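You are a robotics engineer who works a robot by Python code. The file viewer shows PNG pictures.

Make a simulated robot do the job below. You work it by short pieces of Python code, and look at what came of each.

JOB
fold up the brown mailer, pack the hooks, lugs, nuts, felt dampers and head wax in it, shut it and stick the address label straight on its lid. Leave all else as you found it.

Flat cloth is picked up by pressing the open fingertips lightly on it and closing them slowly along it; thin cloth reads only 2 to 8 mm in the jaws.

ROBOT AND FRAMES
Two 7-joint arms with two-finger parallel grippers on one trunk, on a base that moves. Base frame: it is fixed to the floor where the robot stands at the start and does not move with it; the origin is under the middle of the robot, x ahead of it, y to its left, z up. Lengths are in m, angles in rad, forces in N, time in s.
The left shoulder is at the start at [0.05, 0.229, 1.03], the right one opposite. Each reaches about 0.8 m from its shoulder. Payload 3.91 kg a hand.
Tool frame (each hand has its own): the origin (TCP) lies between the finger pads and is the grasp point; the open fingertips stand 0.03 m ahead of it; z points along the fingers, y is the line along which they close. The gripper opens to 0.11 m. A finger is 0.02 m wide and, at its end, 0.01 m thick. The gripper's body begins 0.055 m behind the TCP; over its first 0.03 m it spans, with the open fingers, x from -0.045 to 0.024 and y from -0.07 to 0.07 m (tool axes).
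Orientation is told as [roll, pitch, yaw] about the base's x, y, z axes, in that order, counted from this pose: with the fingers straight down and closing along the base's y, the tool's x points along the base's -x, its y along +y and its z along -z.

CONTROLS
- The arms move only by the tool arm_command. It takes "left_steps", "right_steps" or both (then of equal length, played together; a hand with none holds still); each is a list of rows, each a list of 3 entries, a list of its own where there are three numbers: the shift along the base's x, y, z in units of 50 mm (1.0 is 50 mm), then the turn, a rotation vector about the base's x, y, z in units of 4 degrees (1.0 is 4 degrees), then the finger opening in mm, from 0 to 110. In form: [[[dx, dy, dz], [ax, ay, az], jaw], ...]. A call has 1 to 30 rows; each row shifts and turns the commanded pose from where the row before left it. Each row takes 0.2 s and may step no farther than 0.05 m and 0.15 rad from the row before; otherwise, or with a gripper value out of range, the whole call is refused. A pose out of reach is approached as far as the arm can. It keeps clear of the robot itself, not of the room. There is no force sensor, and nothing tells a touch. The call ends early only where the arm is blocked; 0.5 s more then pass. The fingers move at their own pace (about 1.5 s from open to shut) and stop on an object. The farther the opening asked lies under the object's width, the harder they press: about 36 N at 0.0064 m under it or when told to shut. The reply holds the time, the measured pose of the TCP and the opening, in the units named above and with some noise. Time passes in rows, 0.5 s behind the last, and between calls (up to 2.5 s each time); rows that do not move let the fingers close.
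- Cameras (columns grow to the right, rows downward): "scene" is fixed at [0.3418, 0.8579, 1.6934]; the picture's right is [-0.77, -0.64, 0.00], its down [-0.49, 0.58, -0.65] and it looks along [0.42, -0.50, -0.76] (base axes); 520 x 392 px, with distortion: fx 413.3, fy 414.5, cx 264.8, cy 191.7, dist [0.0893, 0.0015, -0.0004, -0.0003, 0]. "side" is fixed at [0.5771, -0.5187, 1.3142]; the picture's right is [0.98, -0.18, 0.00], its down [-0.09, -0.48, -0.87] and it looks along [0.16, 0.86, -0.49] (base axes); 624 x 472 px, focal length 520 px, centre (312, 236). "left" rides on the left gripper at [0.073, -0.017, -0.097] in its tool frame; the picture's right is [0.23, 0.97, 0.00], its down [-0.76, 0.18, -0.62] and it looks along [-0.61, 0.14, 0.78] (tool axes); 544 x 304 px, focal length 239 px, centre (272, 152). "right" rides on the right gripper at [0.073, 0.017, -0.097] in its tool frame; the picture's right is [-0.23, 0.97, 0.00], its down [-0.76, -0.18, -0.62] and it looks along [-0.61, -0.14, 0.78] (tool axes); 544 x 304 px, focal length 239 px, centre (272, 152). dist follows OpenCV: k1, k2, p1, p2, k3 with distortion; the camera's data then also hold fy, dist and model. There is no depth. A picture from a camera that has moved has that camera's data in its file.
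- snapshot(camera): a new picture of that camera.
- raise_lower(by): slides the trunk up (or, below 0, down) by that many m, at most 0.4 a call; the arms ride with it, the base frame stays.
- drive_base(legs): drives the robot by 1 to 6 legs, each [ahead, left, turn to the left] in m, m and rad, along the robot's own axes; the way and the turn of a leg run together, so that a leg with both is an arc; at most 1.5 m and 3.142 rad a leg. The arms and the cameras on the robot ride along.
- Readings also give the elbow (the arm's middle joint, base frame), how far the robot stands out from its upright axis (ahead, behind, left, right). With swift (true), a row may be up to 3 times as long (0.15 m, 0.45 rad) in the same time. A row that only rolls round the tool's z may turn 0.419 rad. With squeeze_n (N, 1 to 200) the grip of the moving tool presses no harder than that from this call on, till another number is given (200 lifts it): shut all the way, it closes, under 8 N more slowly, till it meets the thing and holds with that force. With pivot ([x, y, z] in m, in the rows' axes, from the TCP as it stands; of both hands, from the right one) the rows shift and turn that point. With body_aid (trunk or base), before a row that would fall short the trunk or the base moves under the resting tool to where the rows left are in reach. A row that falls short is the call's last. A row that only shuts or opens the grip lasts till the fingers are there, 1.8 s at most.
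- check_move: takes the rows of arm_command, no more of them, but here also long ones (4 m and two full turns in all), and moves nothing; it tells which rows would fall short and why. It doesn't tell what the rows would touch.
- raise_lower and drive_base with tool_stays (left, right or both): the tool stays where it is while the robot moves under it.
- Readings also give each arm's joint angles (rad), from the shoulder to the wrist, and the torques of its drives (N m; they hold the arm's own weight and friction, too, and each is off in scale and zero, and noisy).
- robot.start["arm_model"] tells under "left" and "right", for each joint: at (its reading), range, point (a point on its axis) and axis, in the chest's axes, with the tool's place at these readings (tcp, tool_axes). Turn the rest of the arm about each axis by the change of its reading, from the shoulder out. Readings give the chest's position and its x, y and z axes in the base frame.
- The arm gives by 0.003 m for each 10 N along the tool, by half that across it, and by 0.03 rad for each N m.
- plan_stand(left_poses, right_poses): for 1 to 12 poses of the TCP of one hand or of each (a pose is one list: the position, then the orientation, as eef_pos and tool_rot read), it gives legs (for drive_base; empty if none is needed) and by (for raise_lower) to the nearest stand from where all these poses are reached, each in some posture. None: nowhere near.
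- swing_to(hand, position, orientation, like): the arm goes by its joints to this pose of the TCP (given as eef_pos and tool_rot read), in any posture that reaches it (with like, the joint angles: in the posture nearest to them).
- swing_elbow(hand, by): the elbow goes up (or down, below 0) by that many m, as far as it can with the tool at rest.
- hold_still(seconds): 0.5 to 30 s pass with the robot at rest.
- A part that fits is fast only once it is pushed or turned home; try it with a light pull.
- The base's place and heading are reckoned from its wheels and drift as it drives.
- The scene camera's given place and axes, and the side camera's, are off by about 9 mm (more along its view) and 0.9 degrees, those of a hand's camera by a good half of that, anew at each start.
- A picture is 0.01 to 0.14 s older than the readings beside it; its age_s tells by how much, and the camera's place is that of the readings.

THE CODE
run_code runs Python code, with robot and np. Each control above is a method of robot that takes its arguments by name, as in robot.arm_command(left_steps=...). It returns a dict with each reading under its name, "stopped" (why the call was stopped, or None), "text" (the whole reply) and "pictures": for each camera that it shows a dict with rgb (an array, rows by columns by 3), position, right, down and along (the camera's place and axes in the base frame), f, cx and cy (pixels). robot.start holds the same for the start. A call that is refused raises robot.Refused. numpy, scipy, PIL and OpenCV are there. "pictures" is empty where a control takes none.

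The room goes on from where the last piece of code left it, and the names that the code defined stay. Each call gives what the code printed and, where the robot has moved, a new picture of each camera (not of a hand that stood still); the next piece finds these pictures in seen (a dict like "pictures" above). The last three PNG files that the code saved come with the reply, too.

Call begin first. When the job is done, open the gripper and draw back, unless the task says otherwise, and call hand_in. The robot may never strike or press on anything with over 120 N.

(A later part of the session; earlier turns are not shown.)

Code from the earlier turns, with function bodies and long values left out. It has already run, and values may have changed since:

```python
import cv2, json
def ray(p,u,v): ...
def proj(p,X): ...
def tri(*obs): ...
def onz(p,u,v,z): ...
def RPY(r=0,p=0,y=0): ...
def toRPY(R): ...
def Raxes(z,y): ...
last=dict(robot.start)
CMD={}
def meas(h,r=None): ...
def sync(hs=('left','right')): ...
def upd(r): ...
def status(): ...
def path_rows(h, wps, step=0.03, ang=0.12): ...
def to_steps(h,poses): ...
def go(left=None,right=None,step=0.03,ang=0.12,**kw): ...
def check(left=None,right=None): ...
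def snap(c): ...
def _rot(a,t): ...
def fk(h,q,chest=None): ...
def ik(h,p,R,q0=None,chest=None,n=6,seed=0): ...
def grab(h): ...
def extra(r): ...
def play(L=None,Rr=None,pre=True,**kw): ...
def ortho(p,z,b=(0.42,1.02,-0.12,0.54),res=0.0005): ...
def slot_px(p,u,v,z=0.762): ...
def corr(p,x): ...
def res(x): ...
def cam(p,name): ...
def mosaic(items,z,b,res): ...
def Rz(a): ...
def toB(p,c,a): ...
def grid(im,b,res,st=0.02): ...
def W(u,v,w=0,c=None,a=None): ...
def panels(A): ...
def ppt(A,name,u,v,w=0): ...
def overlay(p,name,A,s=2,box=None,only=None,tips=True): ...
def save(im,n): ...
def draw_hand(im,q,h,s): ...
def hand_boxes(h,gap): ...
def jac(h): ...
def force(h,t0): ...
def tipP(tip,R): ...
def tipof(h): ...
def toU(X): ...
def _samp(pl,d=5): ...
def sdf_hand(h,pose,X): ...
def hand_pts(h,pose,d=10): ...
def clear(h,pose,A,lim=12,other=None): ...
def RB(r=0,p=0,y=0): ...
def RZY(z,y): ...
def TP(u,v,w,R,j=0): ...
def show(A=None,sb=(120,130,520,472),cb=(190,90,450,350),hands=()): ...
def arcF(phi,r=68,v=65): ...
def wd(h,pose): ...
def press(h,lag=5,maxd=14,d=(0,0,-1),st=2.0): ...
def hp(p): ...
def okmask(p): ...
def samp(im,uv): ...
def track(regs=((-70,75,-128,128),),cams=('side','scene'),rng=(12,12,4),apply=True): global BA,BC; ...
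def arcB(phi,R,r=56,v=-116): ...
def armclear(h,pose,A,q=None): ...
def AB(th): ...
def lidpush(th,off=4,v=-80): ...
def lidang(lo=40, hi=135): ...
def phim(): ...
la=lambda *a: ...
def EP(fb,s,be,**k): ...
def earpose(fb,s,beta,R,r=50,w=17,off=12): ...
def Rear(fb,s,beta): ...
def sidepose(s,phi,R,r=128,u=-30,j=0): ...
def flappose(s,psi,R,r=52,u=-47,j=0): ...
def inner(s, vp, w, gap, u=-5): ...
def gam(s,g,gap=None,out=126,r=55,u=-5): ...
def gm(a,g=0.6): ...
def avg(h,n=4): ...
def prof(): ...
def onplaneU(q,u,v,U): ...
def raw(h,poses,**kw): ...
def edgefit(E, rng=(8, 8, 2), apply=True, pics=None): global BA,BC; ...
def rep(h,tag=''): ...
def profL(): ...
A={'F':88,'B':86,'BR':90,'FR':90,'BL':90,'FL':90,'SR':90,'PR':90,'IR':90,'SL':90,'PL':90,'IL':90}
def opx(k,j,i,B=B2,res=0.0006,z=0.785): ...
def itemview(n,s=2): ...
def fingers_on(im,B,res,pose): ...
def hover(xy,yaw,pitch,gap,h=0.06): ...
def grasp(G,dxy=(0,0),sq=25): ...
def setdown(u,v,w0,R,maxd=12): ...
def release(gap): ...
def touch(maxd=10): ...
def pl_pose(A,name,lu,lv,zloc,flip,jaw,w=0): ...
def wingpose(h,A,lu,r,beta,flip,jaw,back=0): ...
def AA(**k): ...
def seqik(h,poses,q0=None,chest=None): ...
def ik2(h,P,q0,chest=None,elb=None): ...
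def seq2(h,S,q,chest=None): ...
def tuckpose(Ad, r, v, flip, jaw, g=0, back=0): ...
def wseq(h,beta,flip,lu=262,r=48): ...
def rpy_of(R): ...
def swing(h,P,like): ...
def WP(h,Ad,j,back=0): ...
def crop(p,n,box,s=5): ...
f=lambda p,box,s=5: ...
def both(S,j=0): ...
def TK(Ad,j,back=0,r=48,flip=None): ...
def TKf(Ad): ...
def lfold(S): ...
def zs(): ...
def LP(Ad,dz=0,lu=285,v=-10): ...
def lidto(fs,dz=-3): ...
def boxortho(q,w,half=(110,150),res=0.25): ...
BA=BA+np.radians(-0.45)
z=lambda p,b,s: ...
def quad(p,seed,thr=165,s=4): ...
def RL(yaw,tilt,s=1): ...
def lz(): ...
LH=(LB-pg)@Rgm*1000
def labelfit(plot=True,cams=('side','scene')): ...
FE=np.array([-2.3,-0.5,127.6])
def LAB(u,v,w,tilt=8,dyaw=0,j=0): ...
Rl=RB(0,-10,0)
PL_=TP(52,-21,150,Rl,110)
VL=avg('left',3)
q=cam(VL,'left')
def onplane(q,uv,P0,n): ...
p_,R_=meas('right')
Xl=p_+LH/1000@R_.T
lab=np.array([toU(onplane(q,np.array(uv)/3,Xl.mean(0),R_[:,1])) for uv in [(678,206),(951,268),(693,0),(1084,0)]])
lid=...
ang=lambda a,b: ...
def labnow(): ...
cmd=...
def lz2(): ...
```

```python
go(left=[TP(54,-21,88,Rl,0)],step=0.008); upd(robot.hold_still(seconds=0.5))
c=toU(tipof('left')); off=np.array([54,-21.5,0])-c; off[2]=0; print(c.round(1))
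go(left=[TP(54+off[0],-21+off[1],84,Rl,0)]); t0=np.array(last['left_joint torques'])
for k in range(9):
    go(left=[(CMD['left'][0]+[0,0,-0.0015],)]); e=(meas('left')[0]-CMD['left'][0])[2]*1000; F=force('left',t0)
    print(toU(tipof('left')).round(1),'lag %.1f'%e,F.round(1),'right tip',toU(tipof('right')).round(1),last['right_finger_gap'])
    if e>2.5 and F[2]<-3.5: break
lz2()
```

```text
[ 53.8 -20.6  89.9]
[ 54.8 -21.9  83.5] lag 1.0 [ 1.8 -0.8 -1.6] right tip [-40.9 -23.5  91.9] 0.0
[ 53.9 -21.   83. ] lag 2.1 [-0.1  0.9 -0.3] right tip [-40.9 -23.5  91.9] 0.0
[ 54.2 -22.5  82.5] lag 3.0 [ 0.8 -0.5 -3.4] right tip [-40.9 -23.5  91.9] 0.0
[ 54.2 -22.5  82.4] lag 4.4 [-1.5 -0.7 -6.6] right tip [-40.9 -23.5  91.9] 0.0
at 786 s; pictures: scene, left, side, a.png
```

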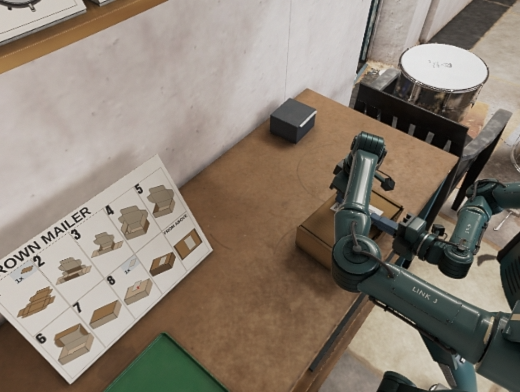

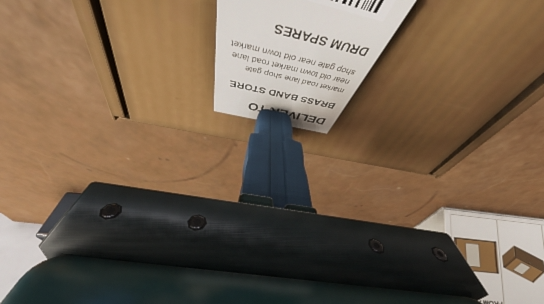

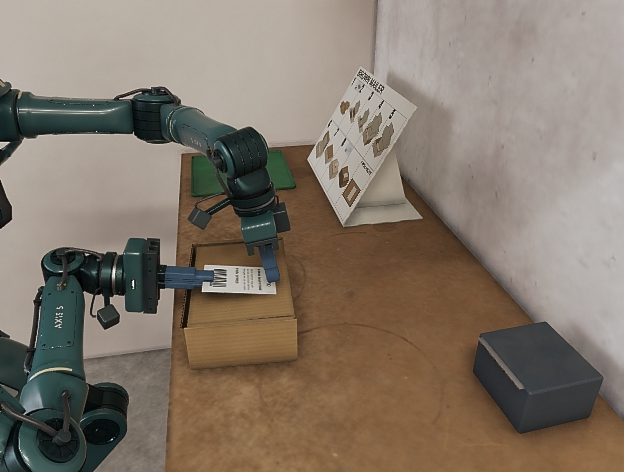

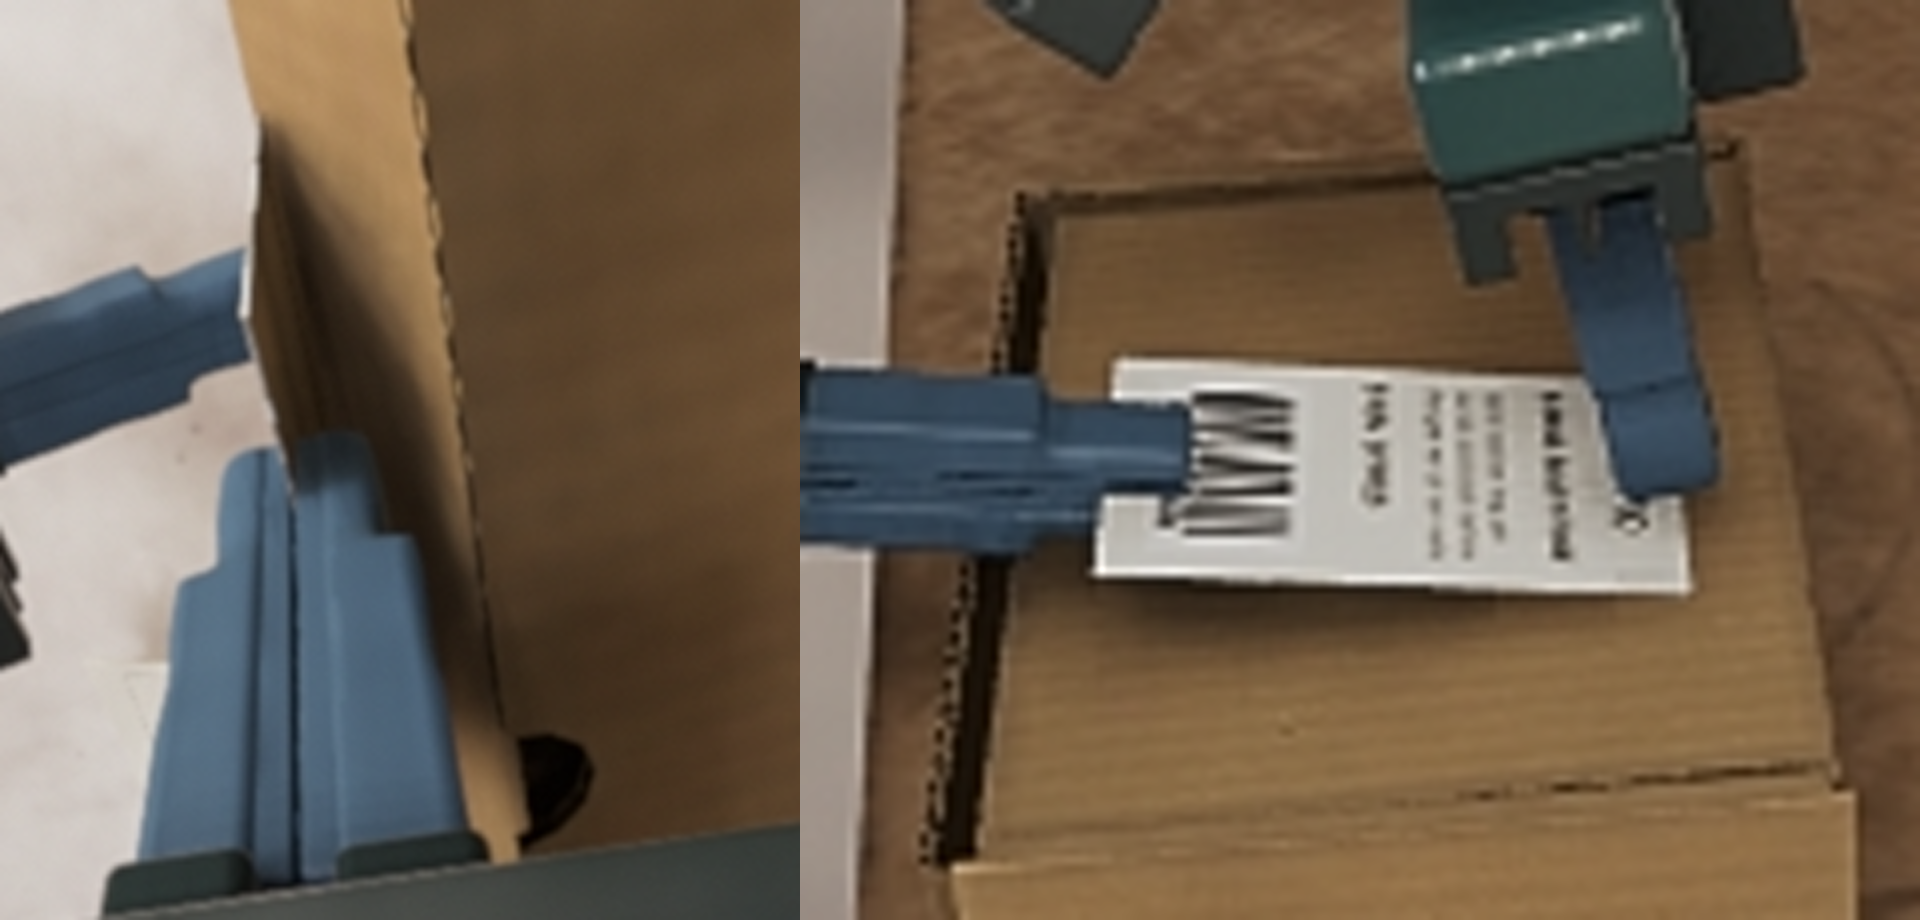

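```python
go(right=[(None,None,6)]*3); print(last['right_finger_gap'])
P,Rr,_=CMD['right']
go(right=[(P-Rr[:,2]*0.026,)],step=0.002); upd(robot.hold_still(seconds=0.5))
print('left',toU(tipof('left')).round(1),force('left',t0).round(1),'right',toU(tipof('right')).round(1)); lz2()
```

```text
0.0059
left [ 53.5 -22.7  80.2] [ 0.7 -0.1 -2.9] right [-66.3 -24.4  94.9]
at 791 s; pictures: scene, right, side, a.png
```

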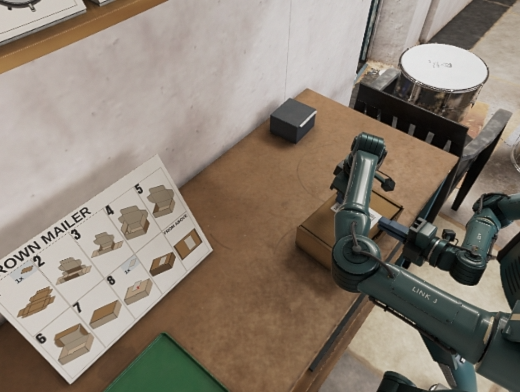

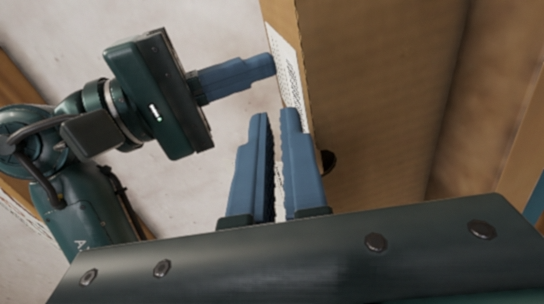

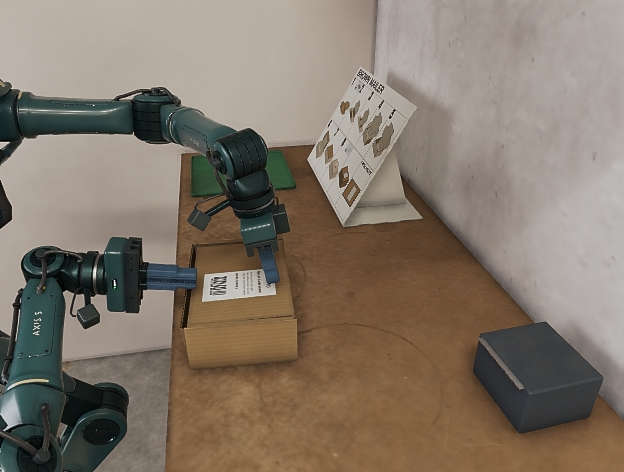

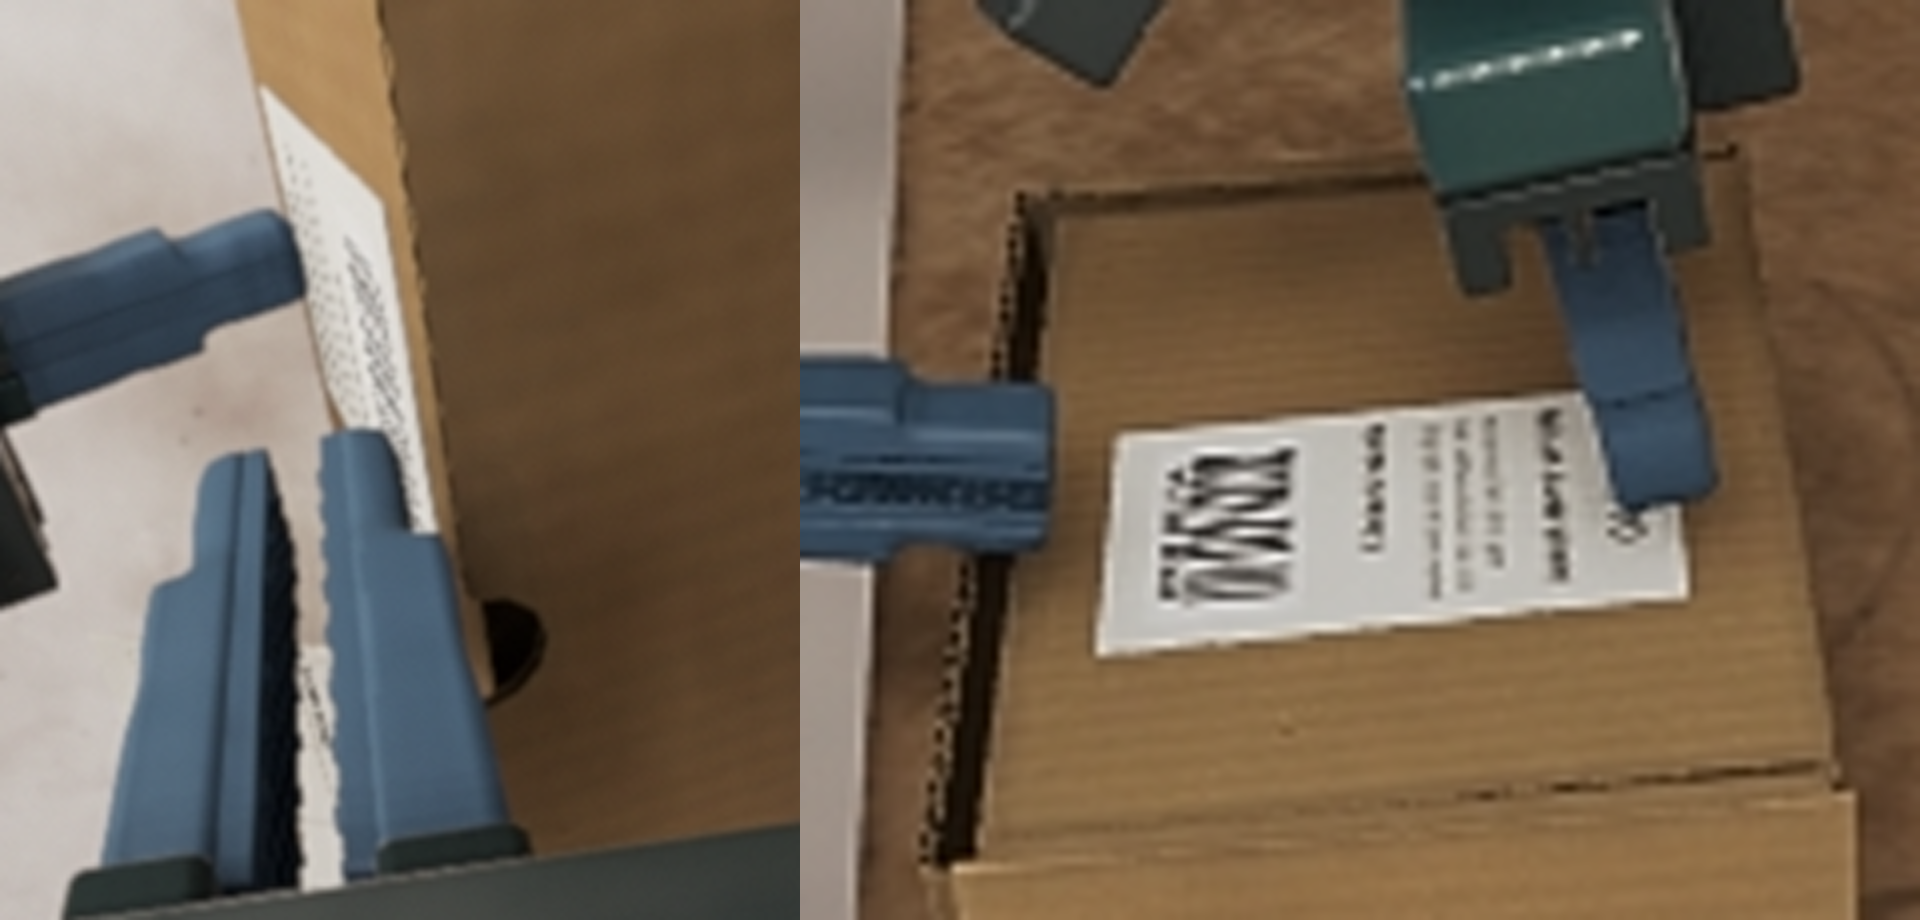

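```python
P,Rr,_=CMD['right']
go(right=[(P+[0,0,0.03],),(P+[0.03,-0.10,0.06],),(np.array([0.60,-0.12,0.95]),RL(0,25,-1),110)],step=0.02)
go(left=[(CMD['left'][0]+[0,0,0.008],)],step=0.002); go(left=[TP(40,-15,120,Rl,0),TP(-10,-10,190,RB(0,10,0),110)],step=0.02); upd(robot.hold_still(seconds=1))
def measure_label():
    p=avg('left',3); q=cam(p,'left'); n=np.array([-0.03,0,1.]); n=Rz(BA)@n/np.linalg.norm(n)
    seed=proj(q,[W(u,v,76.8+0.03*u) for u,v in ((-57,16.5),(-57,-60.5),(56.5,-60.5),(56.5,16.5))])
    c=quad(p,seed); L=np.array([toU(onplane(q,uv,W(0,0,76.8),n)) for uv in c]); print(L.round(1),'centre',L.mean(0).round(1))
    print('label yaw',np.round([ang(L[0],L[3]),ang(L[1],L[2]),ang(L[1],L[0])-90,ang(L[2],L[3])-90],2))
    save(boxortho(q,77),'a.png'); return L
L1=measure_label(); status()
```

```text
[[-58.2  16.4  75.1]
 [-58.3 -59.8  75.1]
 [ 55.7 -59.7  78.5]
 [ 55.9  16.5  78.5]] centre [ -1.2 -21.7  76.8]
label yaw [ 0.07  0.03 -0.06 -0.14]
left pos [0.581  0.1874 0.9836] rpy [-0.1 10.1 -3.1] gap 0.1101 err mm [-0.9  0.4  1.9] q [ 1.73  0.09 -1.45  1.18 -1.32  1.84 -2.06] elb [0.4606, 0.4389, 1.1126]
right pos [ 0.598  -0.1242  0.9459] rpy [-65.   -0.2  89.6] gap 0.1096 err mm [-2.  -4.2 -4.1] q [ 0.61  1.39 -0.69  2.3   0.43 -0.95 -0.41] elb [0.2096, -0.3312, 1.0148]
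t 799.6 base [0.1073, 0.1981, 0.006] chest [0.1072, 0.1983, 1.0625]
at 800 s; pictures: scene, right, left, side, a.png
```

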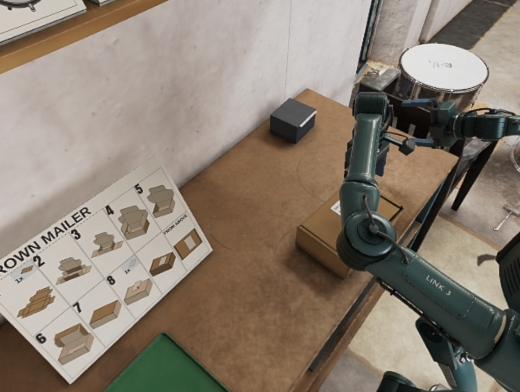

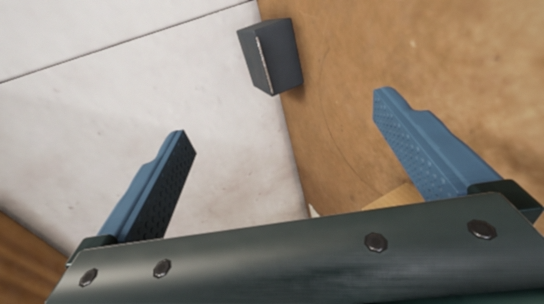

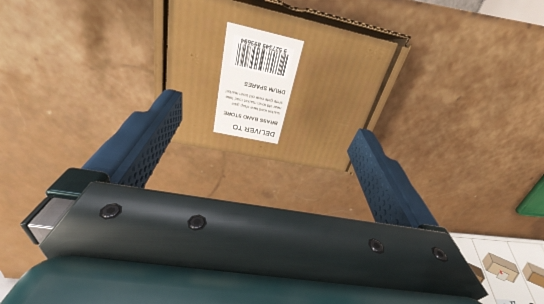

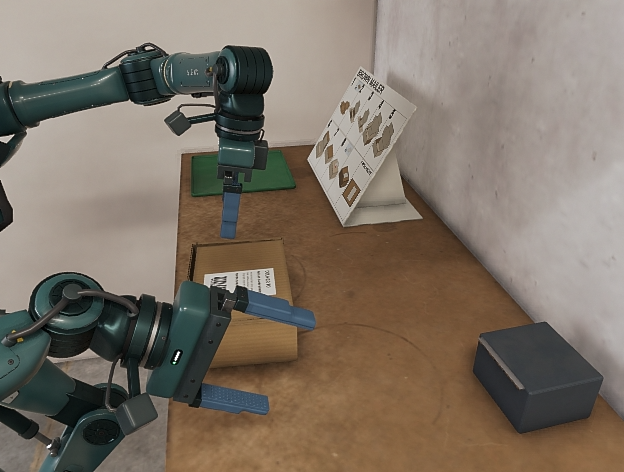

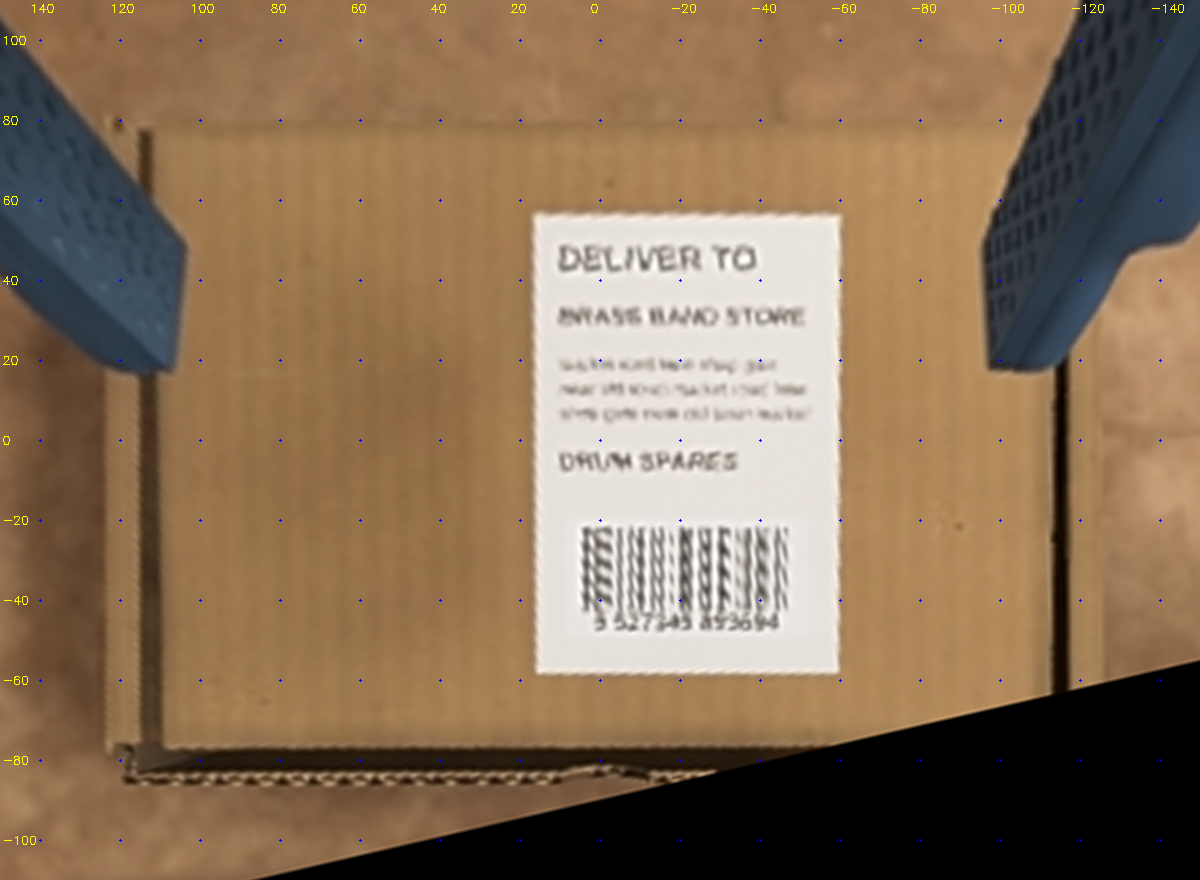

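```python
Rp2=RB(0,-2,0)
go(left=[TP(0,-22,110,Rp2,0)],step=0.02); go(left=[(None,None,0)]*2)
def dab(u,v,Fz=11,hold=1.0):
    w=77.6+0.03*u
    go(left=[TP(u,v,w+12,Rp2,0)],step=0.012); go(left=[TP(u,v,w+3,Rp2,0)],step=0.005); t0=np.array(last['left_joint torques'])
    go(left=[TP(u,v,w-1,Rp2,0)],step=0.002)
    for k in range(5):
        go(left=[(CMD['left'][0]+[0,0,-0.0015],)]); e=(meas('left')[0]-CMD['left'][0])[2]*1000; F=force('left',t0)
        if F[2]<-Fz or e>7: break
    upd(robot.hold_still(seconds=hold)); print((u,v),toU(tipof('left')).round(1),'lag %.1f'%e,force('left',t0).round(1))
    go(left=[(CMD['left'][0]+[0,0,0.009],)],step=0.003); go(left=[TP(u,v,w+12,Rp2,0)],step=0.01)
for u,v in [(-1,-22),(-44,-47),(-44,4),(-1,4),(42,4),(42,-47),(-1,-47)]: dab(u,v)
go(left=[TP(-10,-10,130,Rp2,0),TP(-10,-10,190,RB(0,10,0),110)],step=0.02); upd(robot.hold_still(seconds=1)); L2=measure_label()
```

```text
(-1, -22) [  0.3 -21.7  77.2] lag 8.1 [  1.1  -2.3 -10.6]
(-44, -47) [-44.2 -45.6  75.5] lag 6.2 [ 0.6 -2.4 -9.5]
(-44, 4) [-43.9   2.3  75. ] lag 5.7 [ 1.4 -1.5 -9.4]
(-1, 4) [-1.   4.3 77.2] lag 6.7 [ 0.1 -2.2 -9.7]
(42, 4) [44.1  3.8 77.9] lag 7.6 [-2.9  0.2 -9.5]
(42, -47) [ 41.9 -46.6  77.9] lag 7.6 [  0.1  -0.8 -10.4]
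(-1, -47) [  0.3 -47.4  75.4] lag 6.3 [ -2.   -0.1 -11.3]
[[-57.1  16.5  75.1]
 [-57.1 -59.5  75.1]
 [ 56.9 -59.6  78.5]
 [ 56.8  16.7  78.5]] centre [ -0.1 -21.5  76.8]
label yaw [ 0.09 -0.03  0.03  0.04]
at 855 s; pictures: scene, side, a.png
```

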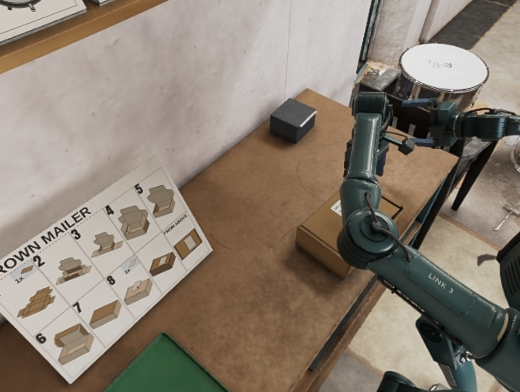

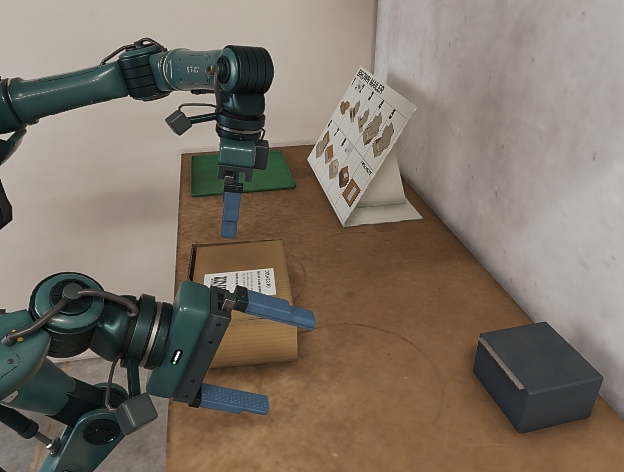

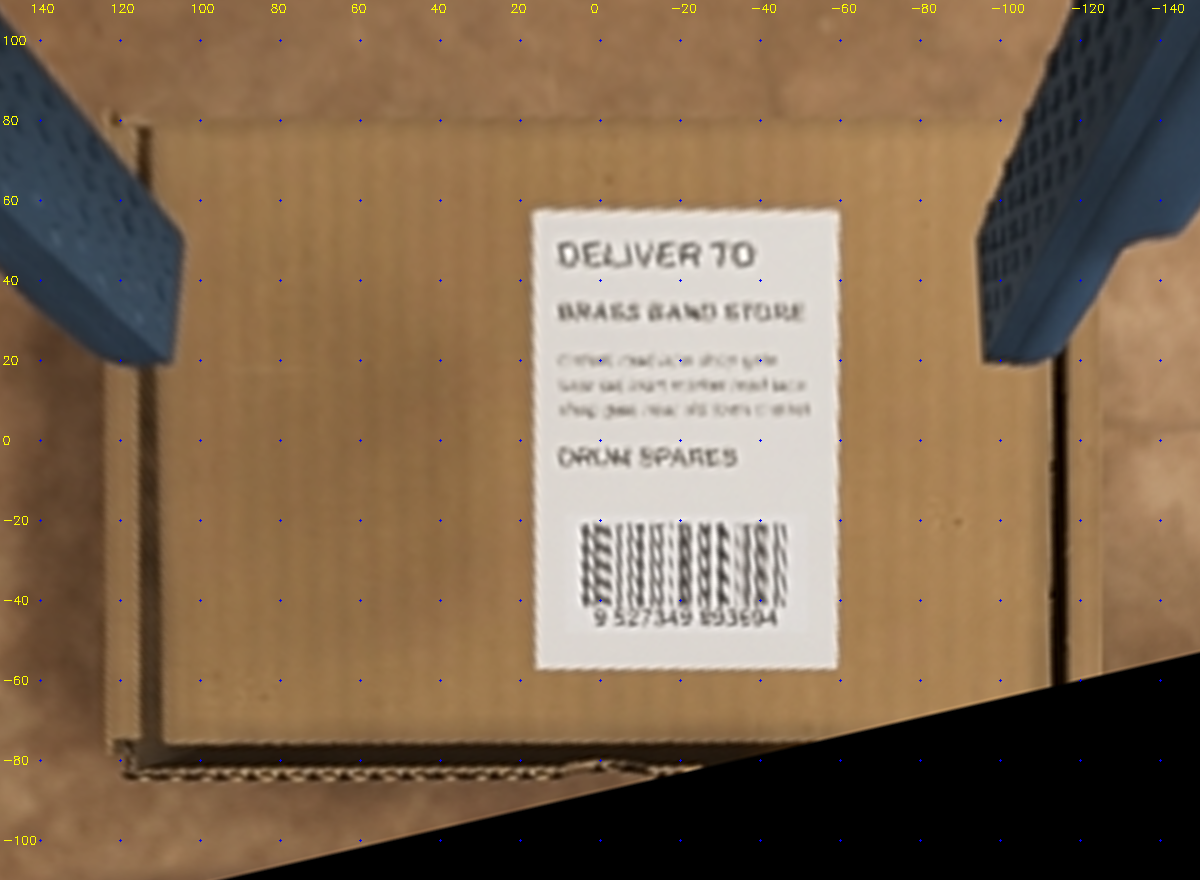

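```python
go(left=[TP(0,-22,110,Rp2,0)],step=0.02); go(left=[(None,None,0)]*2)
go(left=[TP(0,-22,81,Rp2,0)],step=0.006); t0=np.array(last['left_joint torques'])
for k in range(8):
    go(left=[(CMD['left'][0]+[0,0,-0.001],)]); F=force('left',t0)
    if toU(tipof('left'))[2]<77.9 and F[2]<-2.5: break
print(toU(tipof('left')).round(1),F.round(1))
for k in range(4):
    go(left=[(CMD['left'][0]+Rz(BA)@np.array([0.0015,0,0]),)]); print(toU(tipof('left')).round(1),force('left',t0).round(1))
go(left=[(CMD['left'][0]+[0,0,0.012],)],step=0.004)
go(left=[TP(-10,-10,130,Rp2,0),TP(-10,-10,190,RB(0,10,0),110)],step=0.02); upd(robot.hold_still(seconds=1)); L3=measure_label()
```

```text
[  0.5 -21.9  77.1] [ 0.6 -0.6 -4.9]
[  0.7 -22.   77.1] [ 2.  -1.4 -3.9]
[  1.7 -23.5  76. ] [ 3.8 -1.  -5.2]
[  4.7 -22.7  76.1] [ 4.  -2.  -4.8]
[  3.7 -22.4  77.3] [ 4.3 -0.9 -4.7]
[[-57.1  15.   75.1]
 [-56.9 -60.9  75.1]
 [ 56.6 -60.7  78.5]
 [ 56.7  15.2  78.5]] centre [ -0.1 -22.9  76.8]
label yaw [ 0.13  0.09  0.15 -0.07]
at 867 s; pictures: scene, side, a.png
```

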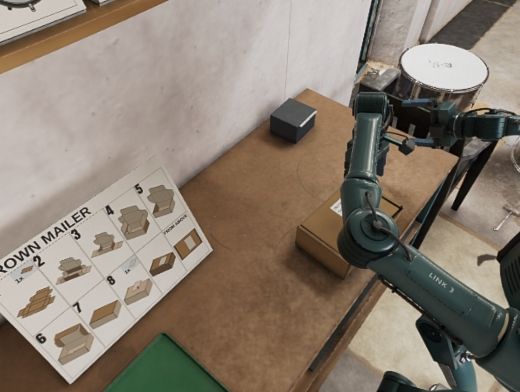

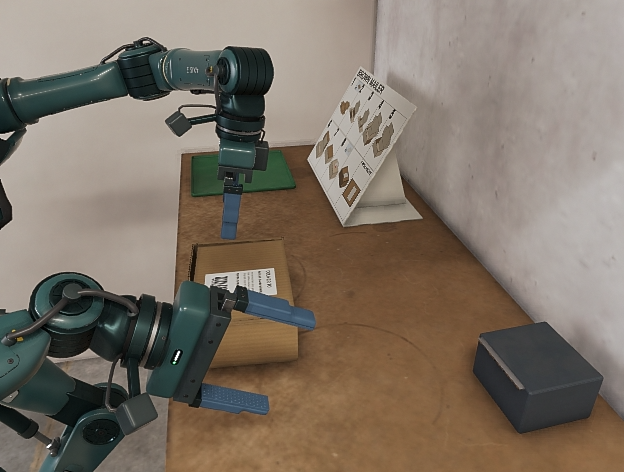

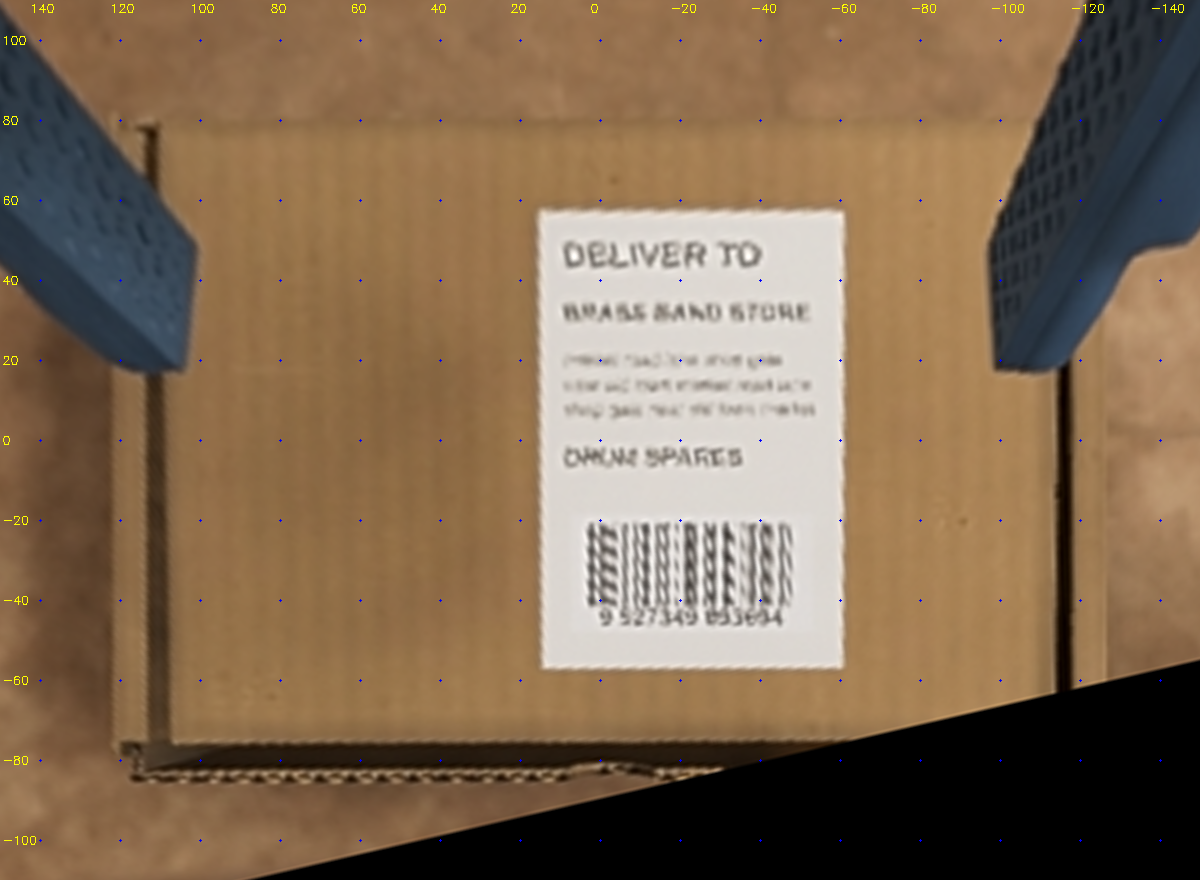

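```python
Rv=RB(0,0,0)
go(left=[TP(-110,30,150,Rv,0)],step=0.025); go(left=[TP(-106,30,100,Rv,0),TP(-104,30,64,Rv,0)],step=0.012); t0=np.array(last['left_joint torques'])
for u in (-99,-96,-94,-92.5,-91,-89.5):
    go(left=[TP(u,30,64,Rv,0)]); F=force('left',t0); print(u,toU(tipof('left')).round(1),F.round(1))
    if F[0]>3.5: break
upd(robot.hold_still(seconds=3))
go(left=[TP(-106,30,64,Rv,0)],step=0.004); go(left=[TP(-106,30,130,Rv,0),TP(-40,-10,200,RB(0,10,0),110)],step=0.02); upd(robot.hold_still(seconds=1)); L4=measure_label()
```

```text
-99 [-99.4  31.5  64.9] [-0.   1.8 -1.9]
-96 [-96.5  30.5  64.2] [ 0.3 -0.4 -2. ]
-94 [-95.8  32.3  64.2] [1.3 1.7 0.3]
-92.5 [-92.6  30.1  64.9] [ 1.7 -1.3 -1.7]
-91 [-91.7  30.1  66.4] [ 2.4 -1.7 -3.1]
-89.5 [-88.7  31.5  65.1] [ 1.6 -0.4 -1. ]
[[-54.5  16.5  75.2]
 [-54.9 -59.5  75.2]
 [ 59.3 -61.4  78.6]
 [ 59.6  14.6  78.6]] centre [  2.4 -22.5  76.9]
label yaw [-0.96 -0.98 -0.3  -0.24]
at 883 s; pictures: scene, left, side, a.png
```

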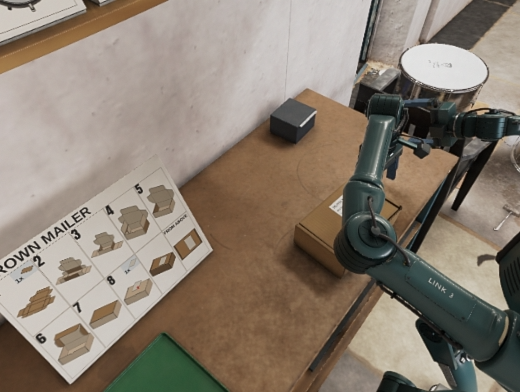

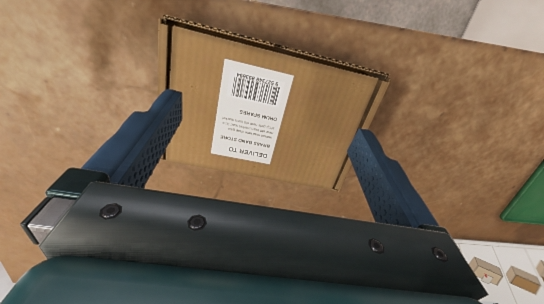

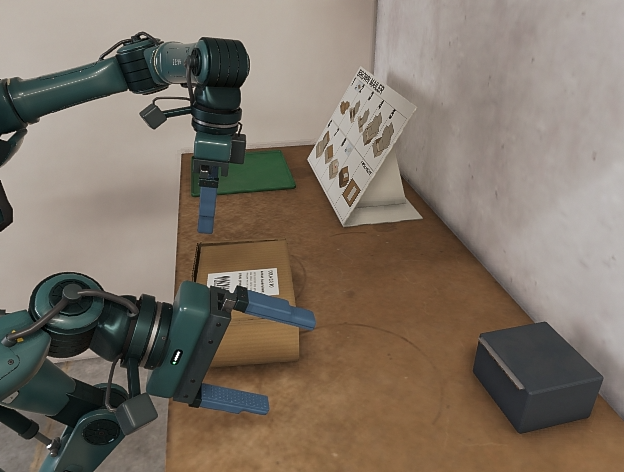

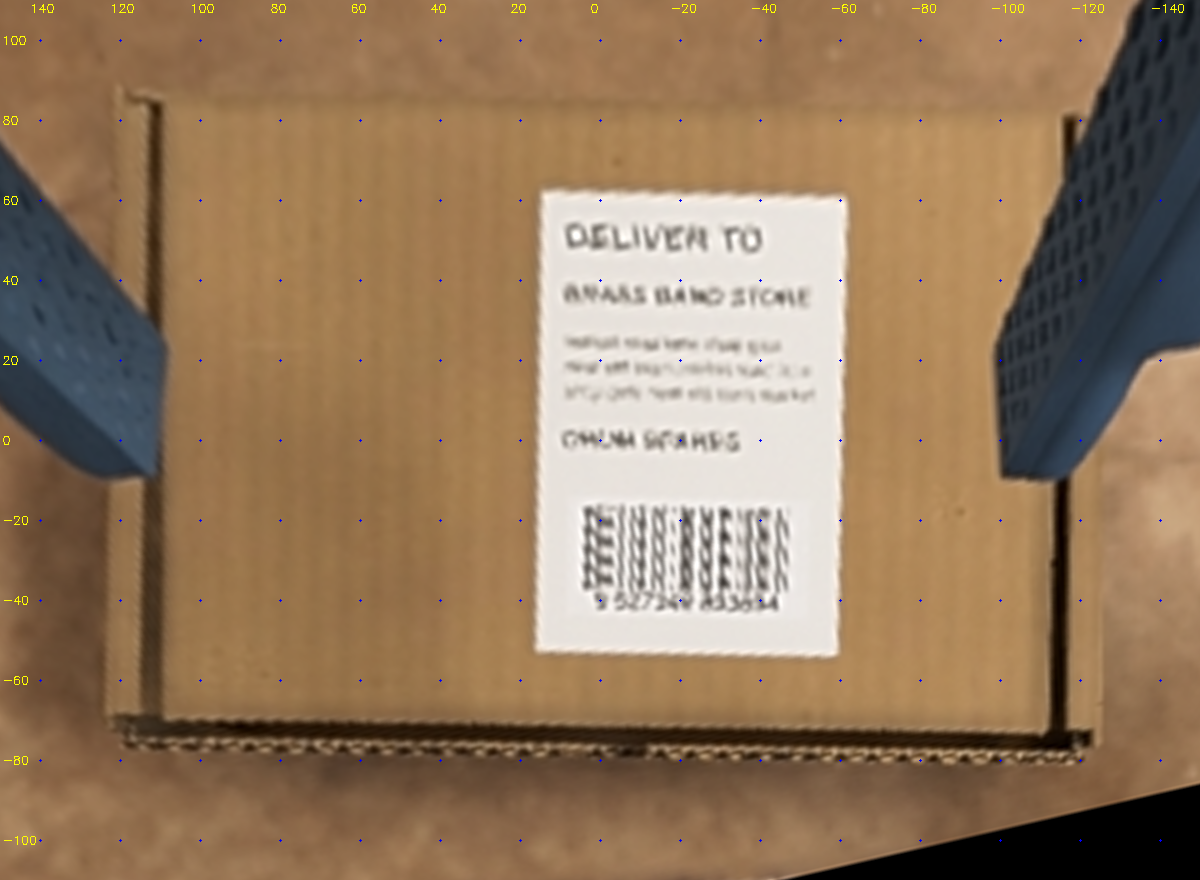

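```python
go(left=[(np.array([0.50,0.40,1.03]),RPY(0,0,10),110),(np.array([0.42,0.58,1.02]),RPY(0,0,30),110)],right=[(np.array([0.60,-0.16,1.05]),RL(np.radians(-10),45,-1),110)],step=0.03)
a0=avg('side',3); upd(robot.hold_still(seconds=20)); a1=avg('side',3); s1=avg('scene',3); status()
print('change on box in 20 s',np.abs(a0['rgb'][235:370,180:305].astype(float)-a1['rgb'][235:370,180:305]).mean())
st=robot.start['pictures']; z2=lambda im,s=1.5: cv2.resize(im,None,fx=s,fy=s,interpolation=cv2.INTER_CUBIC)
save(np.hstack([z2(st['side']['rgb']),z2(a1['rgb'])]),'a.png'); save(np.hstack([z2(st['scene']['rgb'],1.8),z2(s1['rgb'],1.8)]),'b.png')
save(np.hstack([z2(a1['rgb'][225:380,170:320],6),z2(s1['rgb'][150:305,275:425],6)]),'c.png')
```

```text
left pos [0.4201 0.5804 1.0209] rpy [ 0.2 -0.1 30.1] gap 0.1099 err mm [0.1 0.4 0.9] q [ 1.88  1.49 -1.36  2.1  -1.26  2.   -1.94] elb [0.1949, 0.7356, 1.08]
right pos [ 0.5984 -0.1617  1.0478] rpy [-44.9  -0.2  80. ] gap 0.1096 err mm [-1.6 -1.7 -2.2] q [ 1.11  1.18 -0.59  2.06  1.04 -1.63 -0.77] elb [0.2827, -0.3096, 1.0193]
t 906.9 base [0.1073, 0.1981, 0.006] chest [0.1084, 0.1996, 1.0627]
change on box in 20 s 0.9437234567901235
at 907 s; pictures: scene, right, left, side, a.png, b.png, c.png
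```

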